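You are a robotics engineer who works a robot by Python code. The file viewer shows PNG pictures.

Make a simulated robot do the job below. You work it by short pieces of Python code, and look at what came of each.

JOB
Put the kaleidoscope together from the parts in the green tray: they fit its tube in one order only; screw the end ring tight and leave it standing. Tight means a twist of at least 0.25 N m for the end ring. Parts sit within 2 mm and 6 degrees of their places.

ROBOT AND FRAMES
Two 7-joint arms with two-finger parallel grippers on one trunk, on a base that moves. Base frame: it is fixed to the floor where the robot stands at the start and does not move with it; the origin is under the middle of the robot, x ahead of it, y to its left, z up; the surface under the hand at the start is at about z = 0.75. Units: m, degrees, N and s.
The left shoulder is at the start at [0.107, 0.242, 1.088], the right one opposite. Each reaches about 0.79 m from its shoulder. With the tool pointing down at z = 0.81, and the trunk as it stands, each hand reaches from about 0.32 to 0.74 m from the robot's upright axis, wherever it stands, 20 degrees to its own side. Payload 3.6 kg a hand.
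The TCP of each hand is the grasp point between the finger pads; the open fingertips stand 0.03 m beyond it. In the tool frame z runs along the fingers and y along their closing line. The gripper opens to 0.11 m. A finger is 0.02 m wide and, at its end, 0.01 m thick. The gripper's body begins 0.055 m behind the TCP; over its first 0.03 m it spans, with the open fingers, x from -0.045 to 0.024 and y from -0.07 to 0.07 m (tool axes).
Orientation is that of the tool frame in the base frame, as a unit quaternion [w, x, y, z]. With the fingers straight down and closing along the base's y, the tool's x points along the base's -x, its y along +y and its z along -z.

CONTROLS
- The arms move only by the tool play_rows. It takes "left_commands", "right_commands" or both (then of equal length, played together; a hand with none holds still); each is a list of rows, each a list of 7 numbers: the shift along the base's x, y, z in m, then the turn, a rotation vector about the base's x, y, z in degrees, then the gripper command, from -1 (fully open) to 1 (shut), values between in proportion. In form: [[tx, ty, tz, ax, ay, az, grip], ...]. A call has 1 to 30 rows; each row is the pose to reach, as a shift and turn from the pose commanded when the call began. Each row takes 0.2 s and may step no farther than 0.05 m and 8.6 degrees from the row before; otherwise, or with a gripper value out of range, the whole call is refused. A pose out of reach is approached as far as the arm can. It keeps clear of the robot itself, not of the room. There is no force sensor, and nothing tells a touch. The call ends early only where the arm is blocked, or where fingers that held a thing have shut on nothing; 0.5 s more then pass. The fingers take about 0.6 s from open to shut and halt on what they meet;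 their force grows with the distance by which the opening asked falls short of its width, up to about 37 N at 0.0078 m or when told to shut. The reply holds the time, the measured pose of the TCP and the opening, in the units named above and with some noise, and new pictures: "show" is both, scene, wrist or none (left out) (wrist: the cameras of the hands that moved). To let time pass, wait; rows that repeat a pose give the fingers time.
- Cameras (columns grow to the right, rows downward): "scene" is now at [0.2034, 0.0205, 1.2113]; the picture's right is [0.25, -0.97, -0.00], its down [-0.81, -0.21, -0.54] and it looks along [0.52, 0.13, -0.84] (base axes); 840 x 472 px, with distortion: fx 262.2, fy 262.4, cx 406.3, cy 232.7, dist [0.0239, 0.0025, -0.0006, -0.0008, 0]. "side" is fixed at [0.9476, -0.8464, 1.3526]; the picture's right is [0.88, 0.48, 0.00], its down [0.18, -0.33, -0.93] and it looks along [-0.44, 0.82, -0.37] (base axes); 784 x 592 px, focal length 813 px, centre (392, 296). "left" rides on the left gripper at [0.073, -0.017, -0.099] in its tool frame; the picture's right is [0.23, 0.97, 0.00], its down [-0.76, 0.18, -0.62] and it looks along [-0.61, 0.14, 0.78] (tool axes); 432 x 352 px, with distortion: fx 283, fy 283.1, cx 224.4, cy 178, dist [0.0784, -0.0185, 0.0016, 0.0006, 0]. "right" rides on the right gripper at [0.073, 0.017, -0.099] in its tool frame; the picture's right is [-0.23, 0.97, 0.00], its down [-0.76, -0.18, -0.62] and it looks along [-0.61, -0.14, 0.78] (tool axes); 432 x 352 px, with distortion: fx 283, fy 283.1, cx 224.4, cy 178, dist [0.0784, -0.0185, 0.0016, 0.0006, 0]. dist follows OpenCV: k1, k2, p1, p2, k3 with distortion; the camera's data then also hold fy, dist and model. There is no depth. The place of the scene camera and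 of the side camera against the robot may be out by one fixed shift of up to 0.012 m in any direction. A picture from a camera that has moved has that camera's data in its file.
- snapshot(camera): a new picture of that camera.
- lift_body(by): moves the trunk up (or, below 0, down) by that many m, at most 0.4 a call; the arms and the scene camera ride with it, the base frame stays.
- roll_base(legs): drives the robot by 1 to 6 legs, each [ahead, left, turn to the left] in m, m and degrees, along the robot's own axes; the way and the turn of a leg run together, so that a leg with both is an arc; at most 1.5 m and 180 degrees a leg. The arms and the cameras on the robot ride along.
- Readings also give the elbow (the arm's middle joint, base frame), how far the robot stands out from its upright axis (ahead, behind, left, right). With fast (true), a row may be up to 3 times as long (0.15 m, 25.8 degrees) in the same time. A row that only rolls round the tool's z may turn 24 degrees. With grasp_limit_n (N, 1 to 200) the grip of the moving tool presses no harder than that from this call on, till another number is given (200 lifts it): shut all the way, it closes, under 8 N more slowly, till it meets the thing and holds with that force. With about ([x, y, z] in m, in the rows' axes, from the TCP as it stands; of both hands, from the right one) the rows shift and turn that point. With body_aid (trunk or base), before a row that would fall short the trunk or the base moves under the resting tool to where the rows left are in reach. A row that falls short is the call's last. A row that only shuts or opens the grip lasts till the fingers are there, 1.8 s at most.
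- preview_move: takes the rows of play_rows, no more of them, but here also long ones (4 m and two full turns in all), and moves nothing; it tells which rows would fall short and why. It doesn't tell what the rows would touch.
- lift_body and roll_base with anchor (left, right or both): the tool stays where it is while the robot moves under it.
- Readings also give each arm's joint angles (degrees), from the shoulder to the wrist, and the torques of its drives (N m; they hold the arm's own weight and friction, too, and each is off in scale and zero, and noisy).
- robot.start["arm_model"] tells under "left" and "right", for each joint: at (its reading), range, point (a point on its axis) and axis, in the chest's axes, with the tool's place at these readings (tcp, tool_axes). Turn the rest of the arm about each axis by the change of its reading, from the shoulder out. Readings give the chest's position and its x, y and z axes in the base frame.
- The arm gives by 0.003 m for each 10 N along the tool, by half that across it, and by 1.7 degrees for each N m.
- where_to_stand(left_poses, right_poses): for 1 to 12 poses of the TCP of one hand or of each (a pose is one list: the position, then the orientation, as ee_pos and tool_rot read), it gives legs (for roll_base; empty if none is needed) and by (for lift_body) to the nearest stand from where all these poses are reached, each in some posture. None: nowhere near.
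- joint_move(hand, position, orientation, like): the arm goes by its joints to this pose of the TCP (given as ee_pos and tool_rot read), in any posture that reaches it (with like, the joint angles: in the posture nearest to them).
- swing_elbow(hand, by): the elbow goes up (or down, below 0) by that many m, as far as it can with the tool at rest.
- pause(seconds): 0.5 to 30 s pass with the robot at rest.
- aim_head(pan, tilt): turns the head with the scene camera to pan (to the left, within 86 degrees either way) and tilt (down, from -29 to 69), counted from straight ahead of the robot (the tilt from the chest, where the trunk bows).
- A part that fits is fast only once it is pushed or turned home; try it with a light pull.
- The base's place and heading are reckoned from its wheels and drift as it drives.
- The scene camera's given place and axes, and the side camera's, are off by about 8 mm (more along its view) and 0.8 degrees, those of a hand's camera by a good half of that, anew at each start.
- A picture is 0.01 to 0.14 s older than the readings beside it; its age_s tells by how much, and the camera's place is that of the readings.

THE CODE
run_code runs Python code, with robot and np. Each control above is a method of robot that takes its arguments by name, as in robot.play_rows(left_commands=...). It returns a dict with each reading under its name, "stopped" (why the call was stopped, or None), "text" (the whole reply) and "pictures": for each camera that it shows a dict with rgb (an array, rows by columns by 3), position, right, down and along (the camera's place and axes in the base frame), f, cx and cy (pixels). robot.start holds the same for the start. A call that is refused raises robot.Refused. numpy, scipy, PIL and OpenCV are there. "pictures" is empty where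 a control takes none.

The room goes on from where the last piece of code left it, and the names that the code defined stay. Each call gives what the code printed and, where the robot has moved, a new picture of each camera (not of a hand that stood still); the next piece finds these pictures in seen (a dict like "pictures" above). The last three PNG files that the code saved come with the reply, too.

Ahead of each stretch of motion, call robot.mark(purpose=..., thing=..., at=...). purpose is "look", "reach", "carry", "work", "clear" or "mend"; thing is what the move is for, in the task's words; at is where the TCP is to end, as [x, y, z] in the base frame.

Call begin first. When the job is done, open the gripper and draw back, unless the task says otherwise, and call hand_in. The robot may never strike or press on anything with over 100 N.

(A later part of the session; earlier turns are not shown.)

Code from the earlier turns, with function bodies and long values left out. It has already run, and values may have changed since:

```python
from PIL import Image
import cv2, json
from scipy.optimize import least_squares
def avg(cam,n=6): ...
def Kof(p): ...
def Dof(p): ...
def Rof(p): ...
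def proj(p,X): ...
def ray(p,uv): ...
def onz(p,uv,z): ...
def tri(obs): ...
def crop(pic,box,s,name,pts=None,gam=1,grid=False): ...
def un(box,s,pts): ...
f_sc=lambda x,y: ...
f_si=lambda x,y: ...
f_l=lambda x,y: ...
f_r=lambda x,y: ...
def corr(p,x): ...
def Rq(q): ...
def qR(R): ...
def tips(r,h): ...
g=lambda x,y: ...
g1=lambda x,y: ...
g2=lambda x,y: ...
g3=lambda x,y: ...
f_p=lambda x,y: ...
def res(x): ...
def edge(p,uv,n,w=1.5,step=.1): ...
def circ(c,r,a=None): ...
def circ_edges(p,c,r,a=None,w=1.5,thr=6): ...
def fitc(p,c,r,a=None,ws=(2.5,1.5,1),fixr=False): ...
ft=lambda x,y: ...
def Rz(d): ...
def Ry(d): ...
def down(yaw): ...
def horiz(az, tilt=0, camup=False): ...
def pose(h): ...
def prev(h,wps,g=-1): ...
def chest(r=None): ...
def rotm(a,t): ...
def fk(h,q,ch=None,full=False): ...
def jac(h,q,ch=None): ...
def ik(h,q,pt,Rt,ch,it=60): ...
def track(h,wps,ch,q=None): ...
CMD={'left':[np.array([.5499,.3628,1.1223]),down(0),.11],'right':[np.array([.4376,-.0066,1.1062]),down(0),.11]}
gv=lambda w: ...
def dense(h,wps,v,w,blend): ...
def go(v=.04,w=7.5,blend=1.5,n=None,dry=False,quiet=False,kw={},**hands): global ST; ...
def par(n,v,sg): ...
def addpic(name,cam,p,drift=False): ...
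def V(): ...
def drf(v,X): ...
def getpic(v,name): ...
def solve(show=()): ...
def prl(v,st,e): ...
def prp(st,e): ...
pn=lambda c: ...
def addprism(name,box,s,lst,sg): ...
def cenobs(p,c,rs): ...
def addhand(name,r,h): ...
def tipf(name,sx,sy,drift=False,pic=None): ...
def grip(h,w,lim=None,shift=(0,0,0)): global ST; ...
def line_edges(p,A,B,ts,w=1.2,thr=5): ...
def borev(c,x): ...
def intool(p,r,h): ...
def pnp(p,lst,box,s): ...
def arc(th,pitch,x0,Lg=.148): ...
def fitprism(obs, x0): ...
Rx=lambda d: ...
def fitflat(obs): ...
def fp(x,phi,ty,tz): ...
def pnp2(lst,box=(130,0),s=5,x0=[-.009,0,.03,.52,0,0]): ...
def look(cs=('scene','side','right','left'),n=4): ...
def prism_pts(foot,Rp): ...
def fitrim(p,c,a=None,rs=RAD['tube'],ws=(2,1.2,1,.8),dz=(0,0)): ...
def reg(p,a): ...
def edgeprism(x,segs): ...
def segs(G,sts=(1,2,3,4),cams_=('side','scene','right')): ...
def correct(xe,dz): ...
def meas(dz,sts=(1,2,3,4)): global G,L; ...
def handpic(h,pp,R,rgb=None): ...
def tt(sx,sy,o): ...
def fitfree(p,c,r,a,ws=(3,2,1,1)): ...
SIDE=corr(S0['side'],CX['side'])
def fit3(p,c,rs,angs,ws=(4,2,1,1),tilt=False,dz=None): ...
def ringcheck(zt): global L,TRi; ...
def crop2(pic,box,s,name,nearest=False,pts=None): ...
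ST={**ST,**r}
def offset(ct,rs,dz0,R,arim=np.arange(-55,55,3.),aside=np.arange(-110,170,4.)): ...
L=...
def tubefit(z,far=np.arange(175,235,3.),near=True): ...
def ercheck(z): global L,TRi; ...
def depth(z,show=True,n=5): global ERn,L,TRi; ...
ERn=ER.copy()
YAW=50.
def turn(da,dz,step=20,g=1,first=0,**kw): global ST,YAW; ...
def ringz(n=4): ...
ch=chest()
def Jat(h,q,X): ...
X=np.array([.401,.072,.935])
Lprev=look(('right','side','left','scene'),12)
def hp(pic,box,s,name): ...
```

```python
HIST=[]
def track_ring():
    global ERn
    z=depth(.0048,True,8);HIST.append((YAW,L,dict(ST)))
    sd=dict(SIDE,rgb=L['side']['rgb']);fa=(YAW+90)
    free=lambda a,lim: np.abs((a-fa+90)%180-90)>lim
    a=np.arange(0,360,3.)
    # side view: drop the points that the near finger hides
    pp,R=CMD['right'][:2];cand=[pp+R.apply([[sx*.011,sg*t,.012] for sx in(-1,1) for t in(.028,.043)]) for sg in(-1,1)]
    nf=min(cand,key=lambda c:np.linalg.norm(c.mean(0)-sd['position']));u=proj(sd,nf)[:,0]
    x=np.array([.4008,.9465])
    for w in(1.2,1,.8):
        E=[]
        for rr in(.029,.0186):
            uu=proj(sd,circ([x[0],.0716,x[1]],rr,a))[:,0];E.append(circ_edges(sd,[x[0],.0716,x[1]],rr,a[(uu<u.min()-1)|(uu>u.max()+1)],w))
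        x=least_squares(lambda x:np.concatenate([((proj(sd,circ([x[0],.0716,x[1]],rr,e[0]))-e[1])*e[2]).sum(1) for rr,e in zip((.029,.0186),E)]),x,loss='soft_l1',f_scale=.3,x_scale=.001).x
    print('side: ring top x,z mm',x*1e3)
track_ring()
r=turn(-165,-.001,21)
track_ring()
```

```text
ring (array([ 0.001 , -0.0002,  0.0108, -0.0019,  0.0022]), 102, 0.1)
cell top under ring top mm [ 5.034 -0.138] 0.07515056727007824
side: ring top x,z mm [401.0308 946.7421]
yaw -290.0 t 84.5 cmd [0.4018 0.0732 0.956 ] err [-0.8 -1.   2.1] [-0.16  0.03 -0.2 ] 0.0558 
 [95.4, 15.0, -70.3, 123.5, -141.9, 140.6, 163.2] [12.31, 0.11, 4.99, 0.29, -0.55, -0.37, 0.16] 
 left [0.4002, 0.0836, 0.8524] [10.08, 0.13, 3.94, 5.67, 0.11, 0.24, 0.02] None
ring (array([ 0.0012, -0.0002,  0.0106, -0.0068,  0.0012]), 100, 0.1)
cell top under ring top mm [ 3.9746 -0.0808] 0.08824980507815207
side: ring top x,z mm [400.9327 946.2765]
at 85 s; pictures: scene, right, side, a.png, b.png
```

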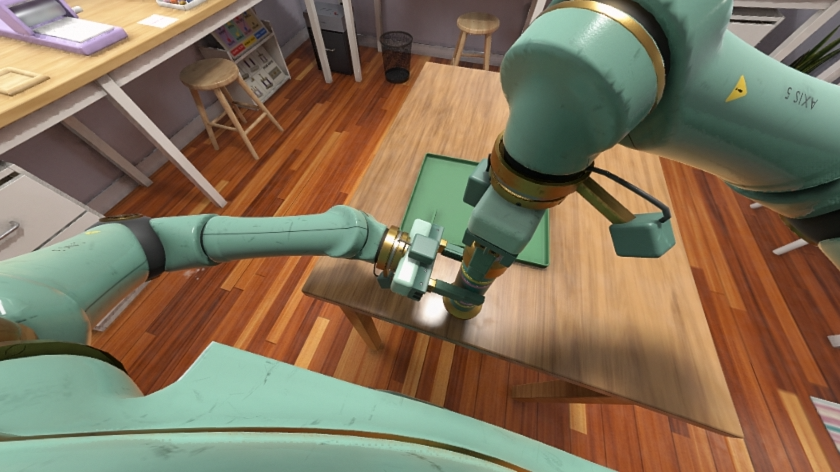

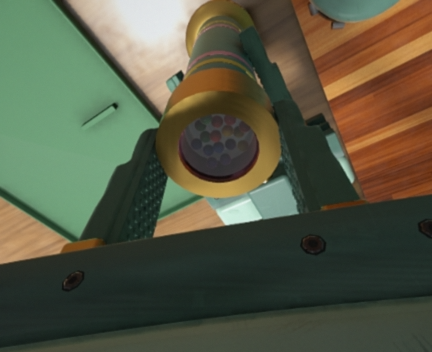

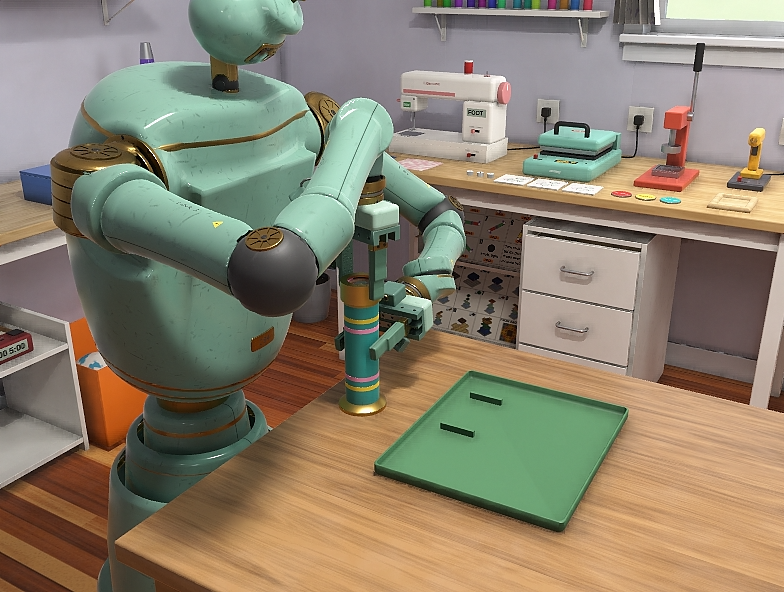

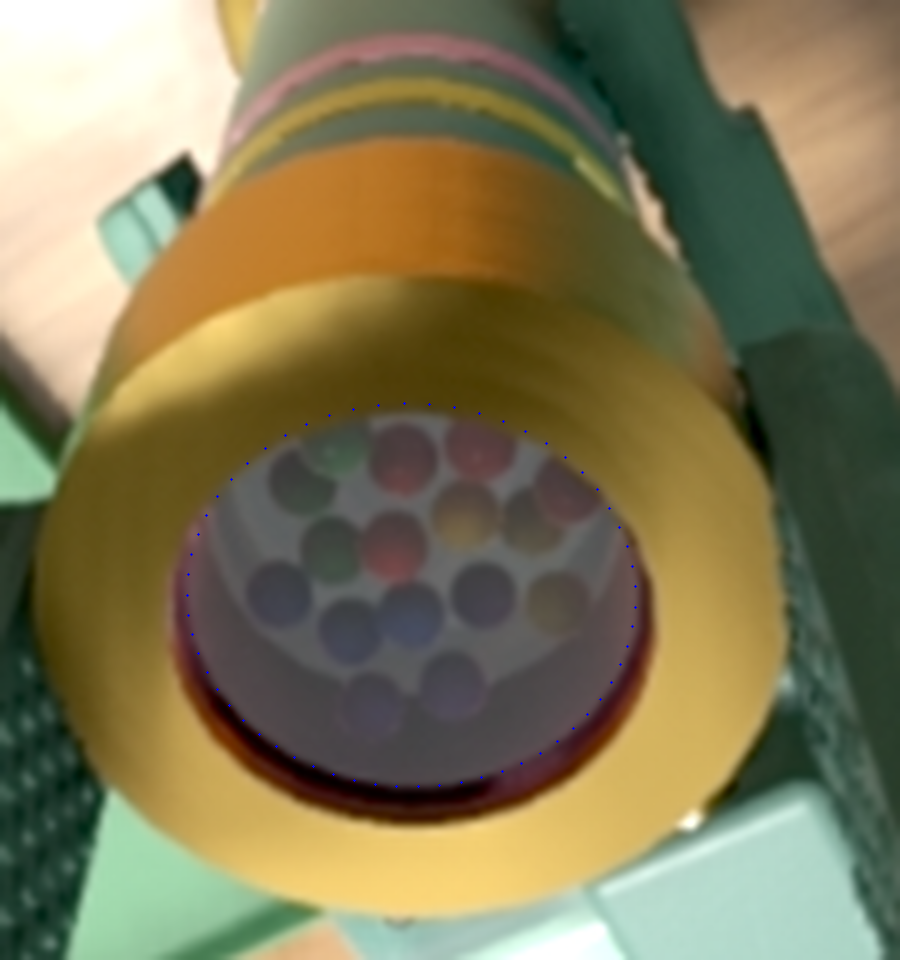

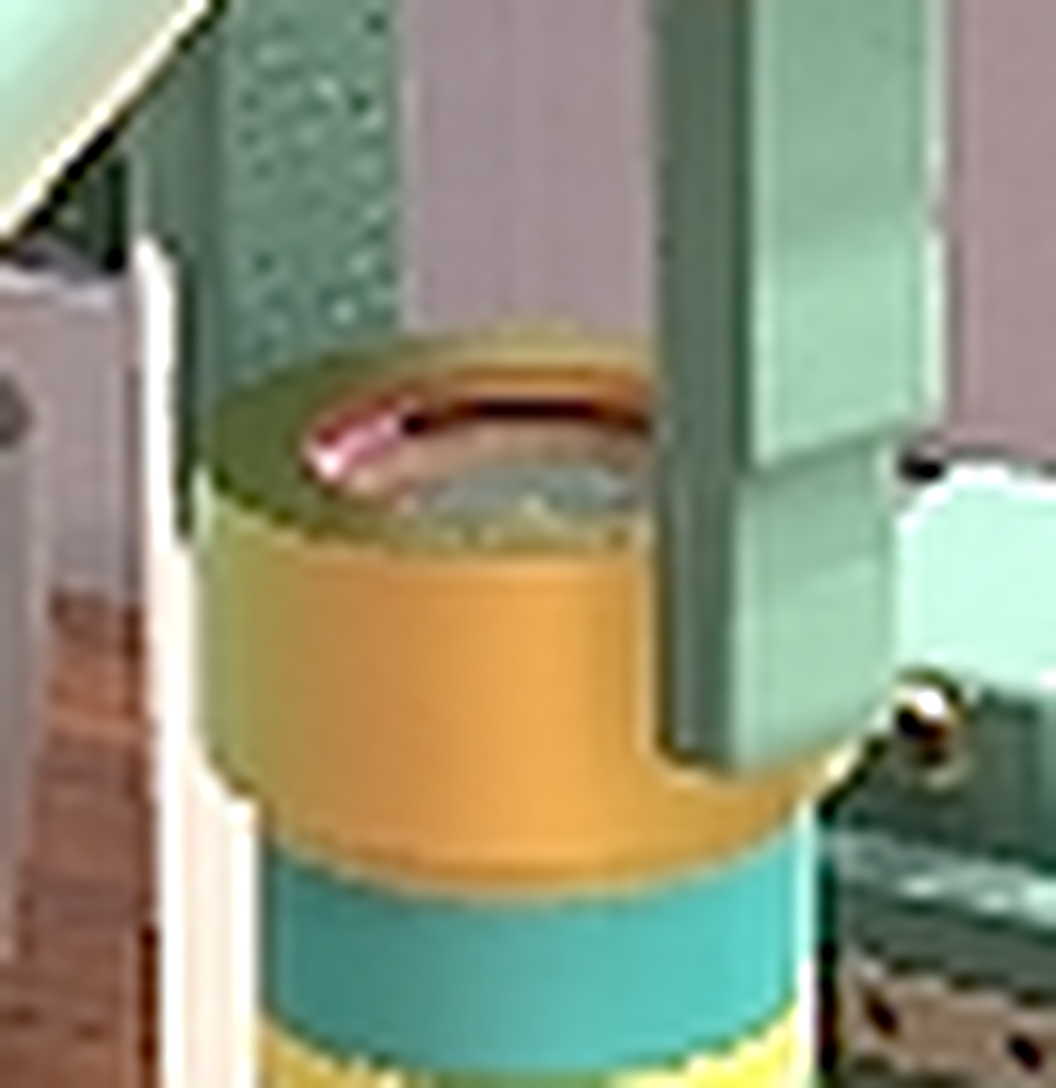

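```python
r=grip('right',.067,shift=(-.0006,0,.0004))
r=turn(350,0,23.5,g=gv(.067))
r=grip('right',0,13)
for k in range(3):
    r=turn(-116,-.0004,20)
    if r['right_joint torques'][6]>.3 or r['stopped']: break
track_ring()
```

```text
right t 85.1 [0.4006, 0.0722, 0.9577] open 0.067 [95.3, 15.1, -70.3, 123.6, -141.9, 140.6, 163.4] [12.8, 0.47, 5.03, 1.08, 0.02, 0.13, 0.06] None
yaw 60.0 t 88.6 cmd [0.4013 0.0732 0.9564] err [-0.8  0.5  0.9] [0.2  0.11 0.41] 0.067 
 [126.9, 17.9, -99.2, 123.4, -99.6, 91.4, -165.8] [12.72, 1.05, 5.19, -1.44, -0.03, 0.18, 0.16] 
 left [0.4, 0.0834, 0.8523] [10.23, 1.18, 4.43, 4.51, 0.0, 0.57, 0.05] None
right t 89.7 [0.4012, 0.0721, 0.9569] open 0.0575 [127.1, 17.8, -99.3, 123.3, -99.5, 91.8, -165.6] [12.64, 0.87, 5.19, -0.16, 0.25, 0.34, 0.16] None
yaw -56.0 t 91.4 cmd [0.4013 0.0727 0.956 ] err [-0.7 -1.2  0.6] [-0.15  0.21 -0.46] 0.0575 
 [119.8, 18.7, -92.7, 123.5, -107.4, 101.2, -51.1] [12.34, -0.1, 5.17, -1.09, -0.04, -0.21, 0.19] 
 left [0.3998, 0.0838, 0.8524] [10.12, -0.39, 5.03, 4.41, 0.2, 0.66, 0.18] None
yaw -172.0 t 93.0 cmd [0.4008 0.0729 0.9556] err [-2.6 -1.6  0.8] [-0.13  0.22 -0.32] 0.0575 
 [109.3, 18.3, -83.2, 123.6, -119.5, 115.6, 59.8] [12.91, 0.86, 5.23, 0.15, -0.43, -0.14, 0.12] 
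 left [0.4003, 0.0836, 0.8524] [10.15, -0.54, 4.21, 4.86, 0.05, 0.39, 0.06] None
yaw -288.0 t 94.7 cmd [0.4012 0.0732 0.9552] err [-2.9 -1.4  0.8] [-0.12 -0.23 -0.07] 0.0575 
 [95.8, 15.3, -71.3, 123.7, -140.7, 138.7, 162.5] [13.47, -0.66, 5.19, 0.99, 0.07, 0.28, 0.07] 
 left [0.4002, 0.0818, 0.8514] [9.9, 0.03, 5.05, 3.99, 0.2, 0.62, 0.05] None
ring (array([ 0.0019, -0.0002,  0.0103, -0.003 ,  0.0017]), 104, 0.12)
cell top under ring top mm [ 2.6498 -0.005 ] 0.09609882484420848
side: ring top x,z mm [401.019  945.3819]
at 95 s; pictures: scene, side, a.png, b.png
```

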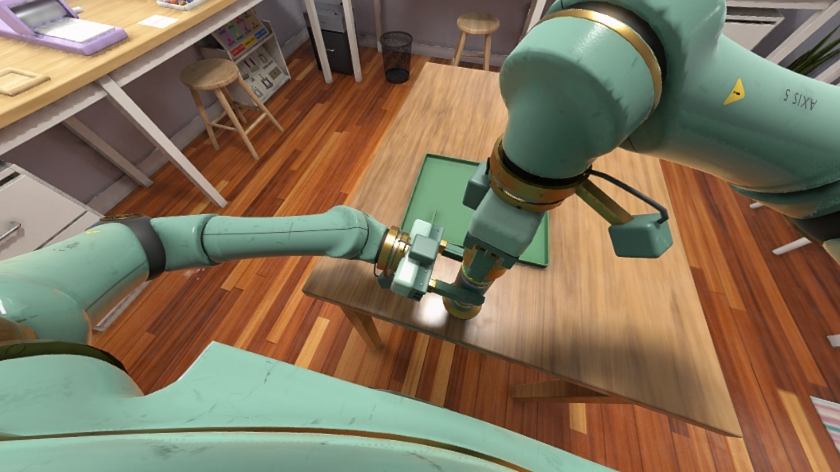

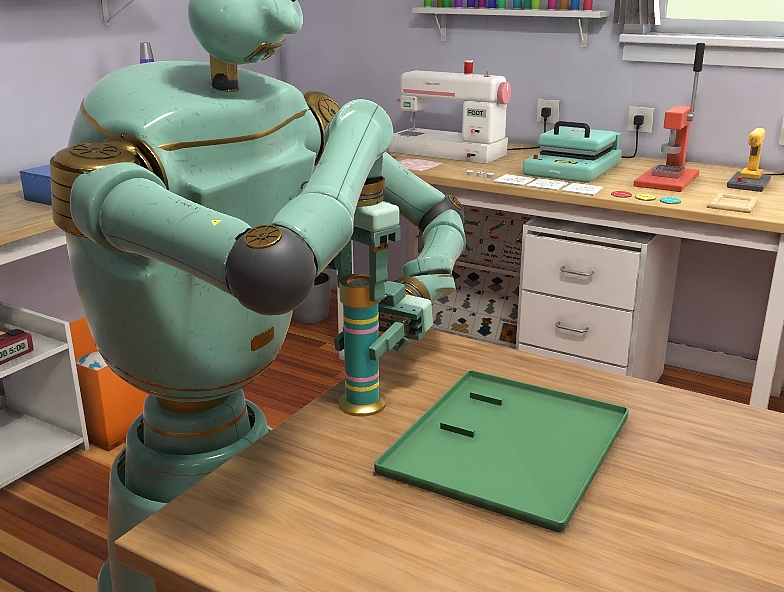

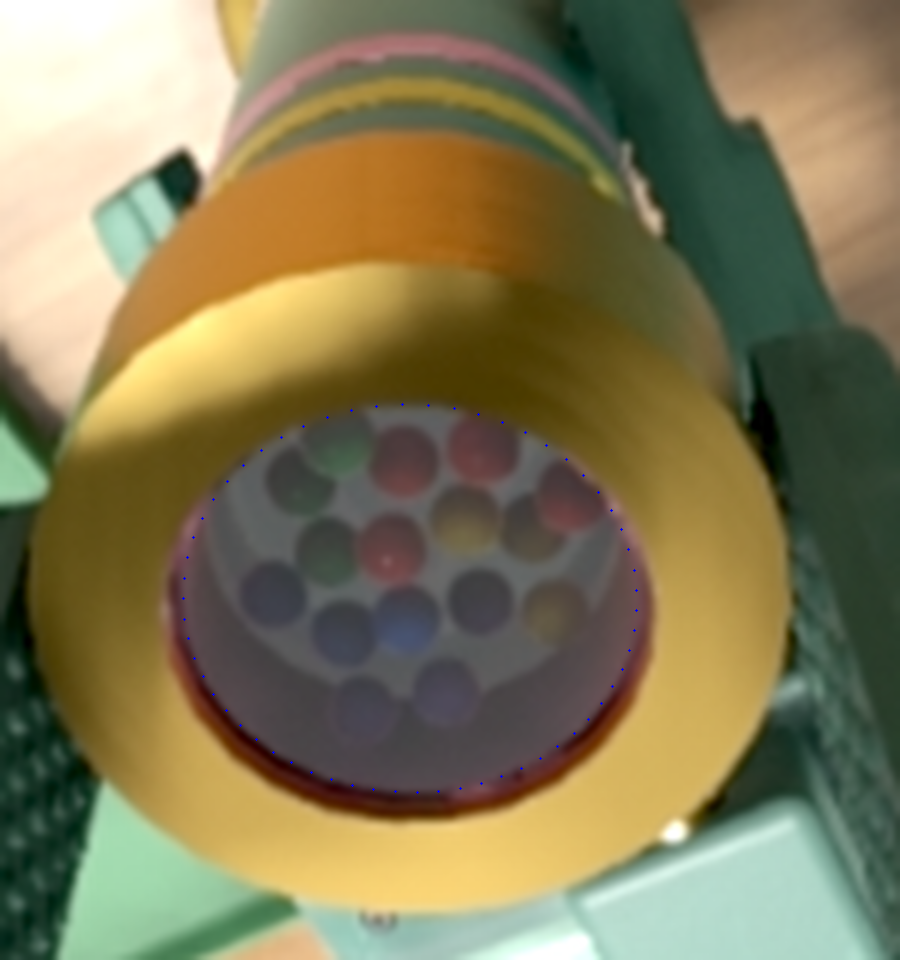

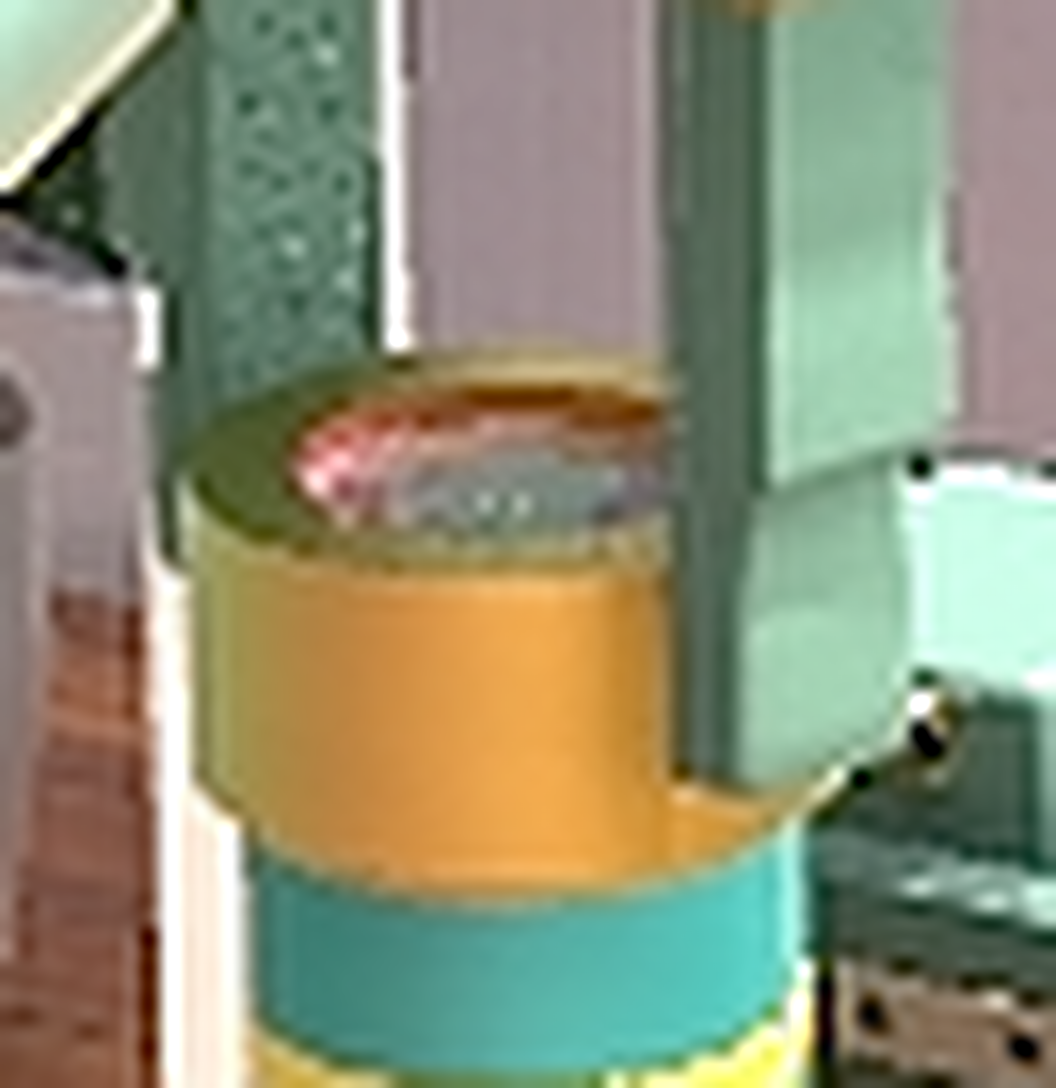

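```python
r=grip('right',.067)
r=turn(258,0,23.5,g=gv(.067))
r=grip('right',0,13)
track_ring()
for k in range(3):
    r=turn(-36,-.00013,12)
    if r['right_joint torques'][6]>.3 or r['stopped']: break
track_ring()
```

```text
right t 95.2 [0.4, 0.0729, 0.9559] open 0.0674 [95.7, 15.3, -71.4, 123.6, -140.7, 138.7, 162.5] [13.36, 0.33, 5.12, 1.02, -0.08, 0.15, 0.13] None
yaw -30.0 t 97.9 cmd [0.4014 0.0728 0.9552] err [-2.9 -0.2  0.2] [0.   0.   0.34] 0.0674 
 [122.0, 18.6, -94.6, 123.8, -105.1, 98.2, -76.9] [13.28, 1.71, 5.15, -0.48, 0.0, 0.21, 0.18] 
 left [0.4005, 0.0817, 0.8514] [9.5, 0.54, 5.03, 4.02, 0.13, 0.54, -0.03] None
right t 99.0 [0.4001, 0.0724, 0.9548] open 0.0569 [121.9, 18.4, -94.7, 123.4, -105.1, 98.3, -76.8] [13.83, 0.67, 6.12, -1.48, -0.26, -0.16, 0.04] None
ring (array([ 0.0014, -0.0001,  0.0095, -0.0041,  0.0086]), 109, 0.19)
cell top under ring top mm [3.0251 0.1722] 0.09890812241131794
side: ring top x,z mm [400.2446 944.5806]
yaw -66.0 t 100.0 cmd [0.4012 0.0727 0.9551] err [-1.7 -2.   0.2] [-0.1   0.06 -0.17] 0.0569 
 [119.5, 18.8, -92.6, 123.6, -107.7, 101.2, -41.4] [13.34, 2.05, 5.77, -1.2, -0.37, -0.01, 0.14] 
 left [0.4006, 0.0819, 0.8514] [10.54, -0.07, 4.51, 4.44, 0.15, 0.46, 0.07] None
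yaw -102.0 t 101.1 cmd [0.4011 0.0726 0.9549] err [-1.9 -1.7  0.5] [ 0.09  0.07 -0.25] 0.0563 
 [116.9, 18.9, -90.1, 123.8, -110.6, 104.7, -6.2] [13.58, 0.26, 5.99, -0.44, 0.23, 0.33, 0.11] 
 left [0.4005, 0.0818, 0.8513] [9.93, 0.83, 5.2, 3.95, 0.06, 0.89, 0.05] None
yaw -138.0 t 102.2 cmd [0.4009 0.0727 0.9548] err [-0.9 -0.3  1. ] [-0.04  0.11  0.09] 0.0557 
 [112.7, 18.6, -86.6, 123.7, -115.4, 110.3, 27.6] [13.74, -0.08, 6.67, -0.34, 0.14, 0.0, 0.11] 
 left [0.4004, 0.0821, 0.851] [10.06, 0.47, 5.74, 4.49, 0.29, 0.84, -0.03] None
ring (array([ 0.0007, -0.0003,  0.0105, -0.0036,  0.003 ]), 101, 0.2)
cell top under ring top mm [2.8552 0.2615] 0.0417295230826578
side: ring top x,z mm [401.2152 946.4218]
at 102 s; pictures: scene, right, side, a.png, b.png
```

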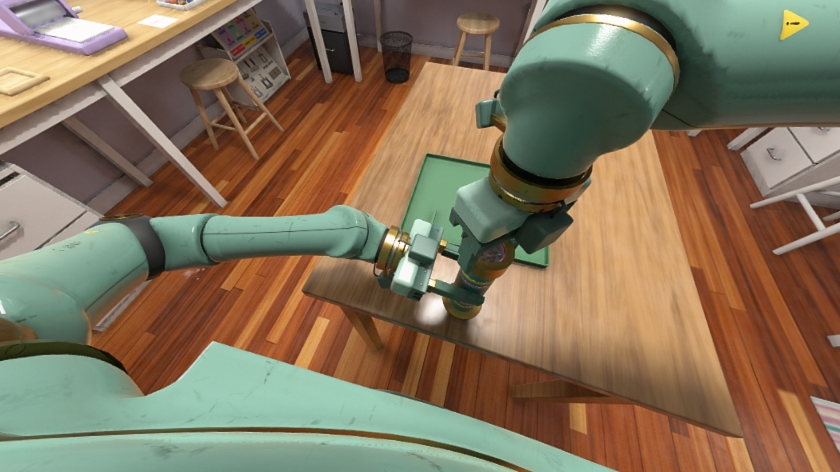

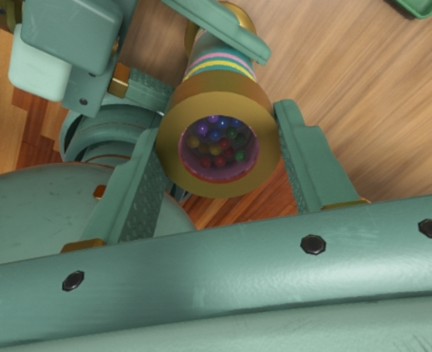

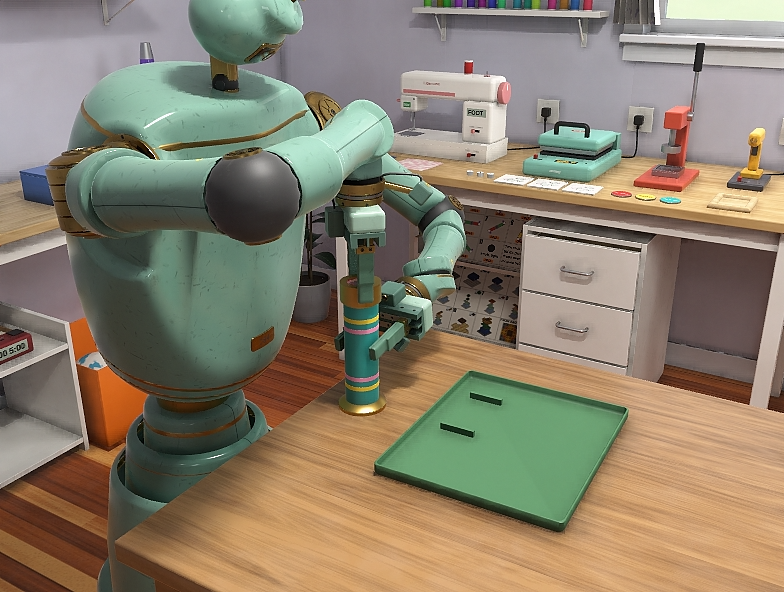

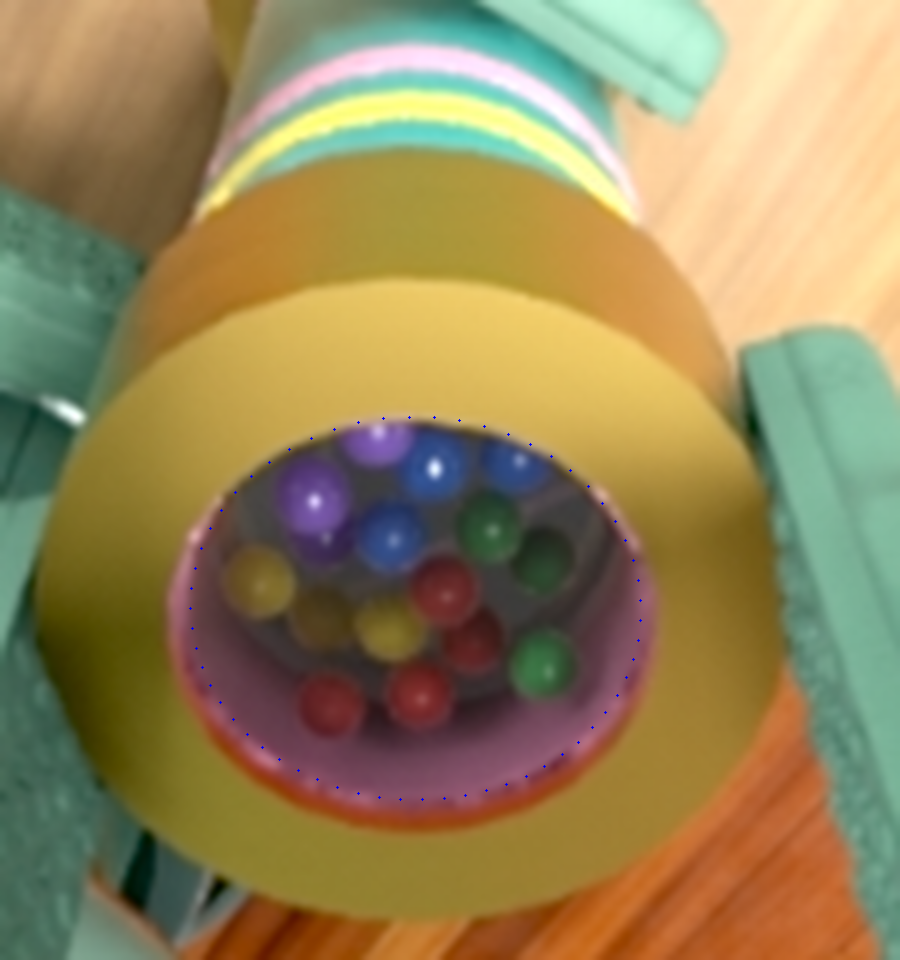

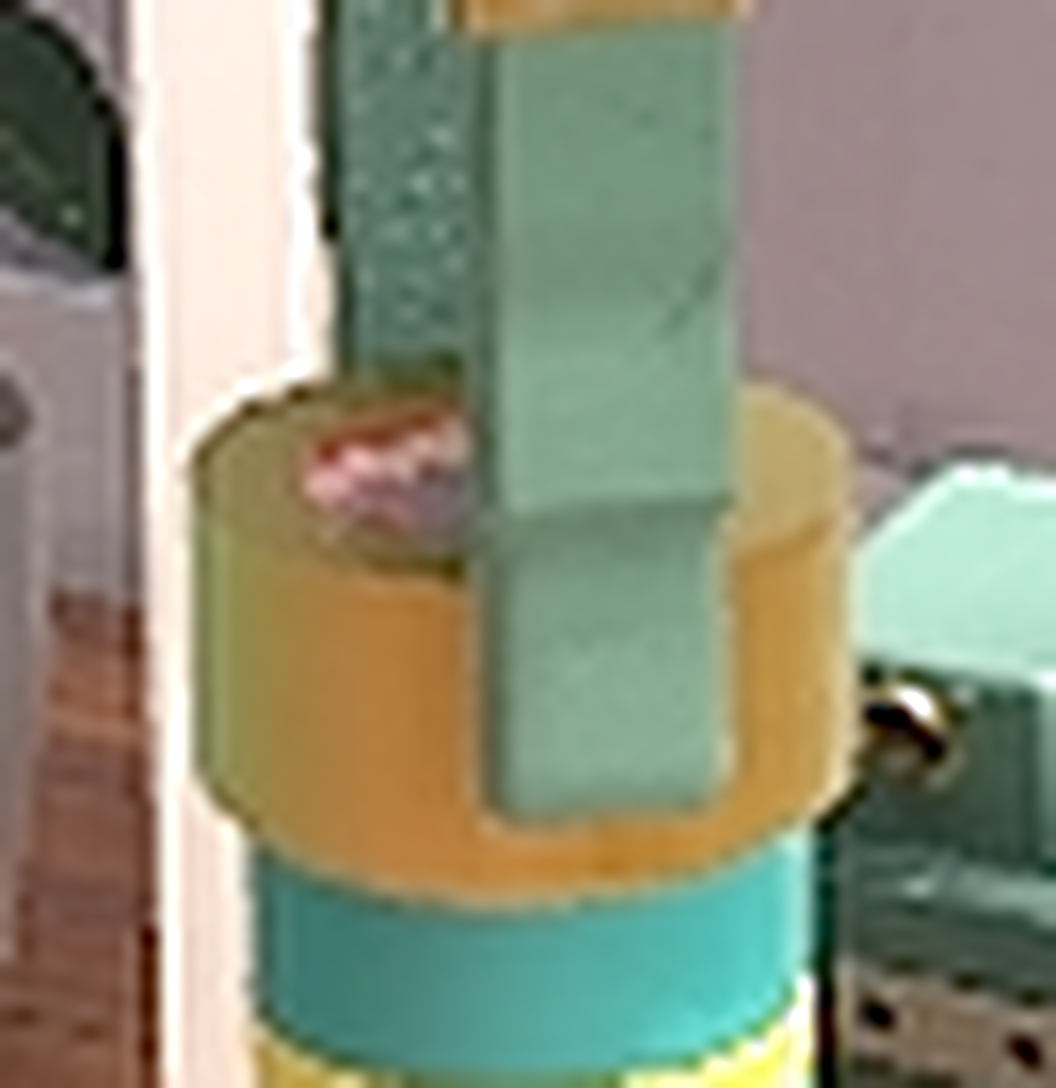

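```python
for k in range(3):
    r=turn(-51,-.0003,17)
    if r['right_joint torques'][6]>.28 or r['stopped']: break
track_ring()
```

```text
yaw -189.0 t 103.2 cmd [0.4008 0.073  0.9545] err [-1.3 -1.5  0.5] [-0.11  0.01  0.62] 0.0566 
 [108.0, 18.2, -82.3, 123.9, -121.4, 117.4, 75.2] [12.46, 0.36, 4.79, 0.16, 0.04, 0.07, 0.48] 
 left [0.3998, 0.0818, 0.8511] [10.51, -0.01, 5.95, 4.67, 0.42, 1.38, 0.07] None
ring (array([-0.0002, -0.0005,  0.0114, -0.0029, -0.0146]), 94, 0.21)
cell top under ring top mm [2.6074 0.0477] 0.04017376188254354
side: ring top x,z mm [400.5559 945.9839]
at 103 s; pictures: scene, right, side, a.png, b.png
```

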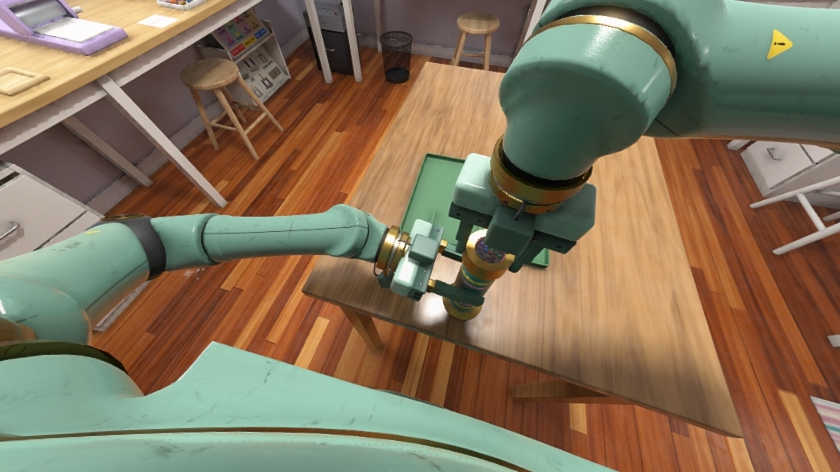

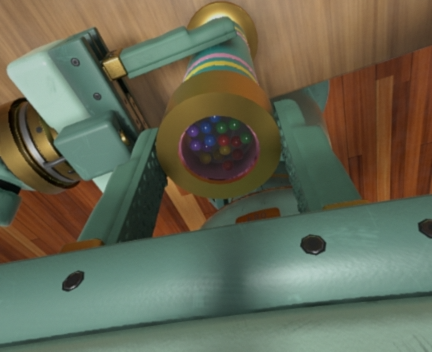

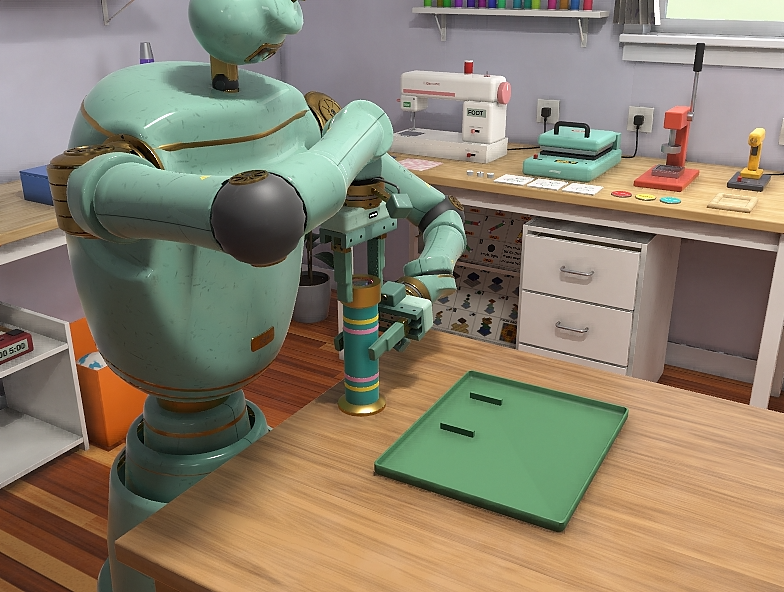

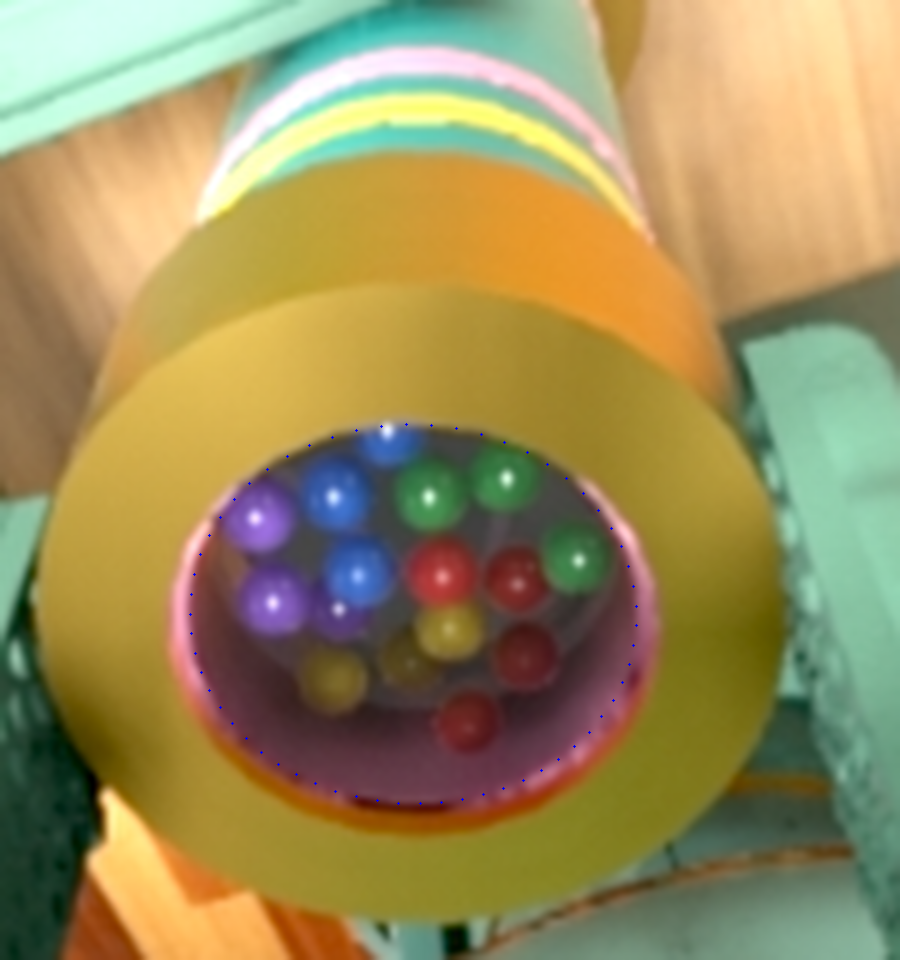

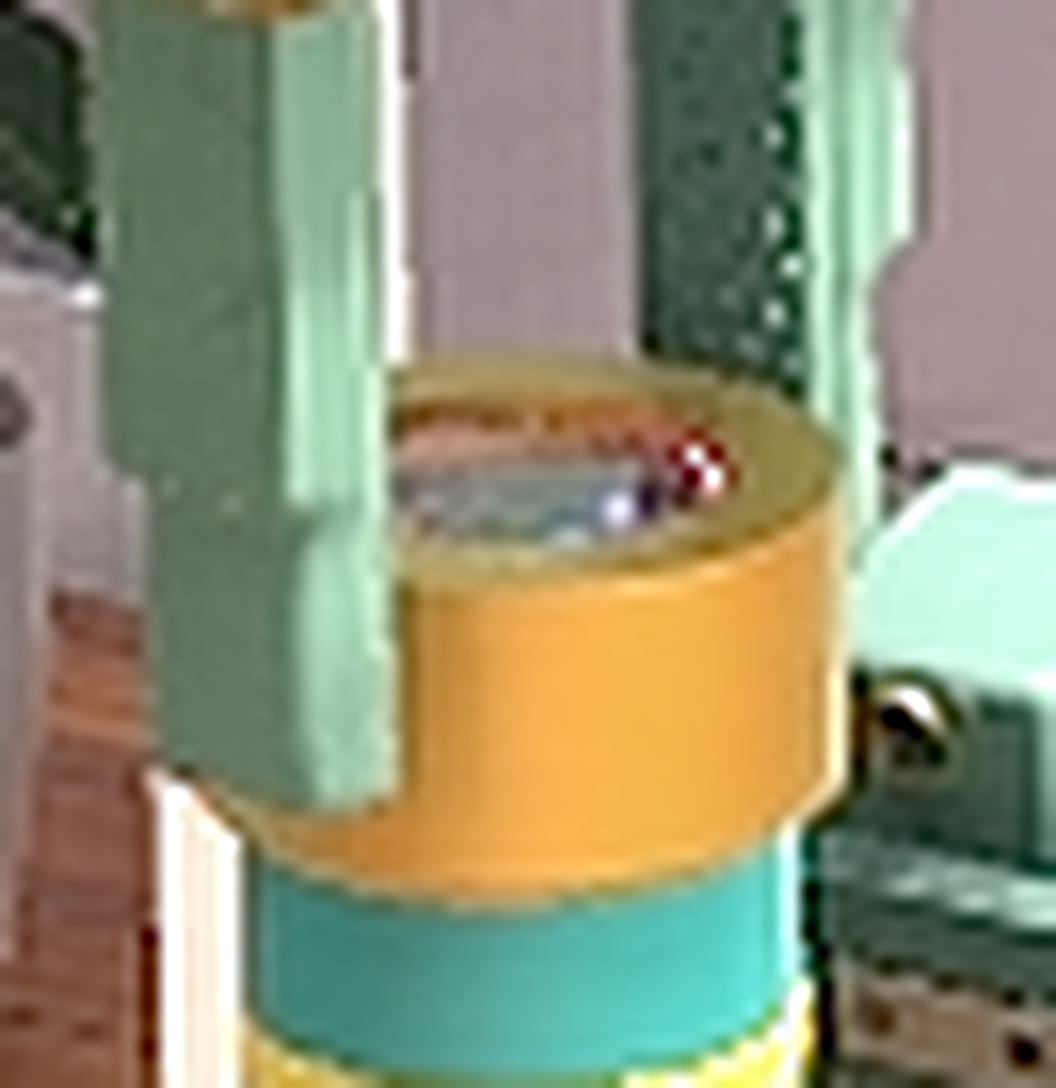

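```python
r=turn(-7,0,3.5)
track_ring()
```

```text
yaw -196.0 t 104.3 cmd [0.4008 0.073  0.9545] err [-0.9 -1.3  0.8] [-0.1   0.13  0.71] 0.0574 
 [107.3, 18.1, -81.6, 123.7, -122.2, 118.5, 81.5] [12.72, 0.57, 5.24, -0.4, -0.19, 0.06, 0.53] 
 left [0.4, 0.0819, 0.8514] [10.85, 0.3, 5.54, 4.76, 0.32, 1.2, 0.16] None
ring (array([0.0006, 0.    , 0.0099, 0.006 , 0.0095]), 95, 0.18)
cell top under ring top mm [ 2.9403 -0.1286] 0.07947516902601101
side: ring top x,z mm [399.6193 944.5206]
at 104 s; pictures: scene, right, side, a.png, b.png
```

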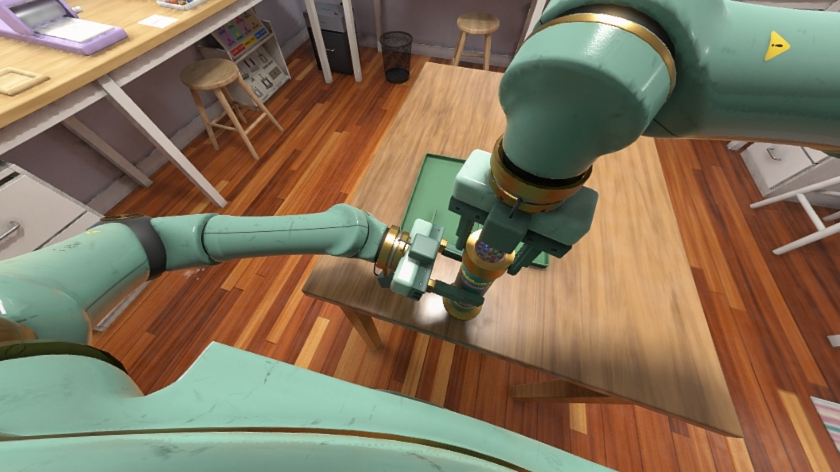

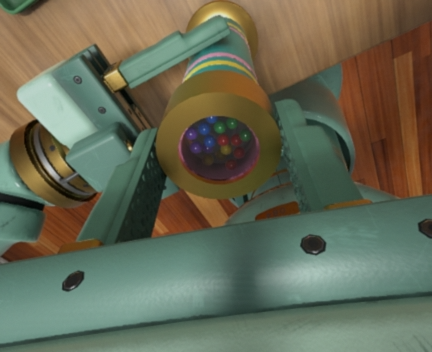

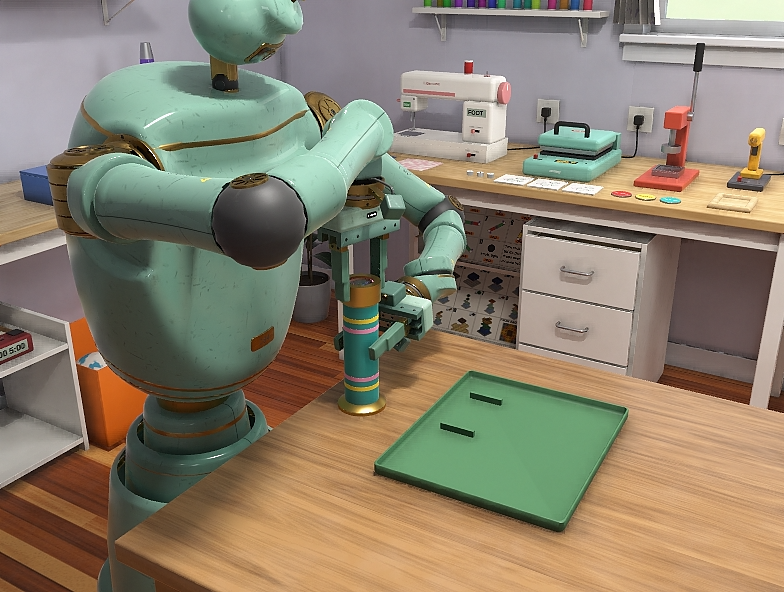

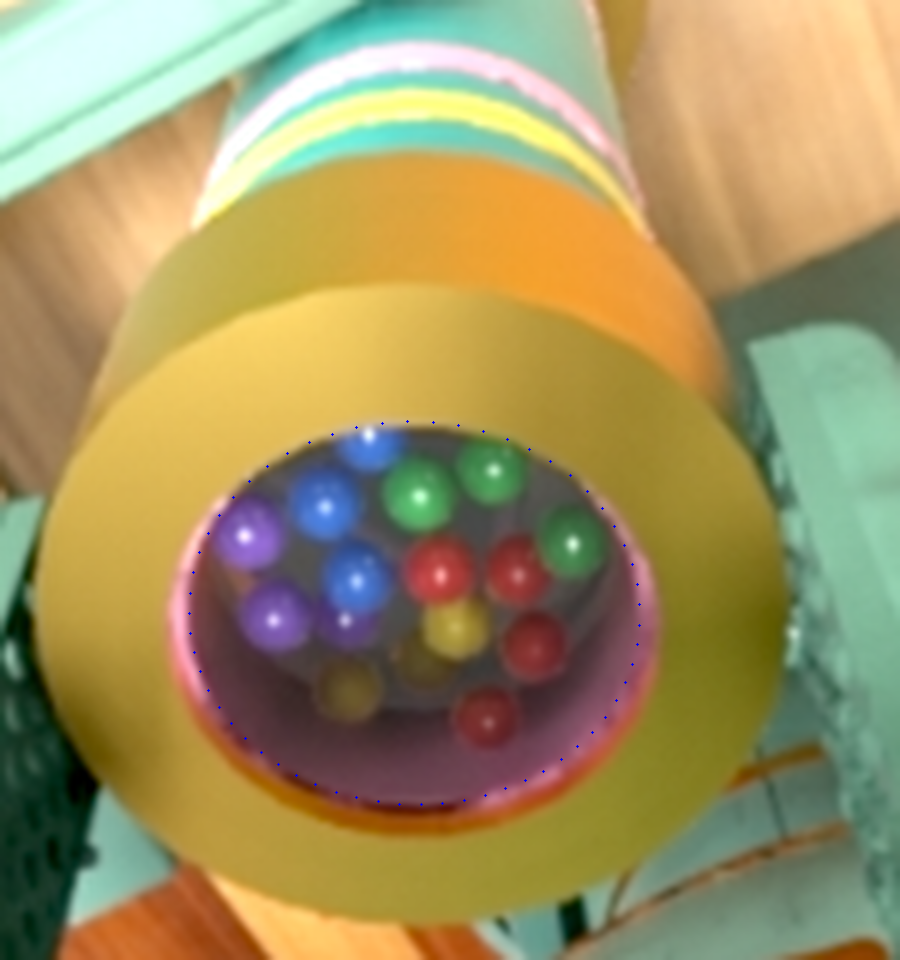

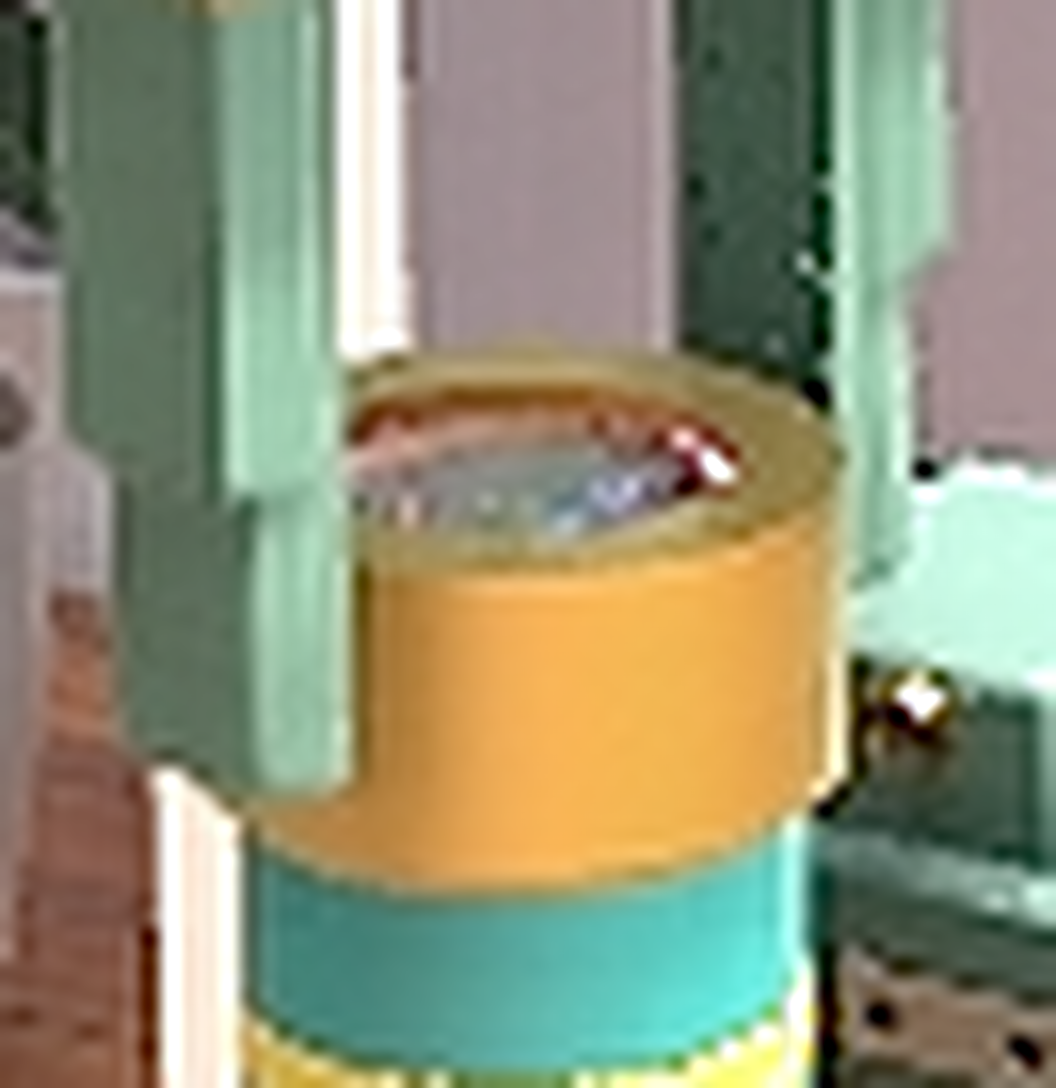

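```python
robot.mark(purpose='clear',thing='kaleidoscope',at=[.42,-.03,1.05])
r=grip('right',.09)
r=grip('left',.085)
pl,Rl=CMD['left'][:2];pr,Rr_=CMD['right'][:2]
kw=dict(left=[(pl-Rl.apply([0,0,.06]),Rl,.11,.025),(pl-Rl.apply([0,0,.11])+[0,0,.02],Rl,.11,.025)],right=[(pr+[0,0,.055],Rr_,.11,.025),([.42,-.03,1.05],Rr_,.11,.035)],blend=1.2)
go(**kw,dry=True);r=go(**kw)
L=look(('scene','side'),8)
crop(L['scene'],(435,215,525,325),10,'a.png',gam=.85);crop(L['side'],(322,262,406,425),7,'b.png',gam=.85)
print(fitrim(L['scene'],[.4,.071,.9445],None,(.029,.0186)),fitrim(dict(SIDE,rgb=L['side']['rgb']),[.4,.071,.9445],None,(.029,.0186)))
```

```text
right t 104.8 [0.3994, 0.0714, 0.9547] open 0.0906 [107.1, 18.1, -81.6, 123.8, -122.3, 118.5, 82.0] [12.99, -0.02, 5.84, 0.01, -0.13, 0.15, 0.21] None
left t 105.5 [0.4002, 0.083, 0.852] open 0.0855 [51.9, 43.9, -73.7, 122.4, 116.3, -25.7, -56.7] [10.54, 0.78, 4.92, 4.66, 0.09, 0.71, 0.03] None
7 rows: every row is in reach
left 7 rows t 107.4 pos [0.4049 0.1908 0.8902] err mm [-0.6 -1.  -1. ] deg [0.16 0.27 0.05] open 0.1094 
 q [42.2, 62.4, -55.1, 128.0, 142.9, -41.1, -68.7] tau [8.28, 3.3, 5.33, 3.46, 0.4, 0.45, -0.03]
right 7 rows t 107.4 pos [ 0.4179 -0.0299  1.0502] err mm [-2.1  0.1  0.2] deg [-0.07  0.36  0.26] open 0.1085 
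 q [120.0, 37.9, -75.6, 125.0, -110.5, 127.5, 61.8] tau [12.9, -0.16, 4.54, -1.56, -0.14, 0.23, 0.06]
(array([0.4002, 0.0711, 0.0002]), 118, 0.15) (array([ 0.4011,  0.0699, -0.0001]), 88, 0.13)
at 107 s; pictures: scene, right, left, side, a.png, b.png
```

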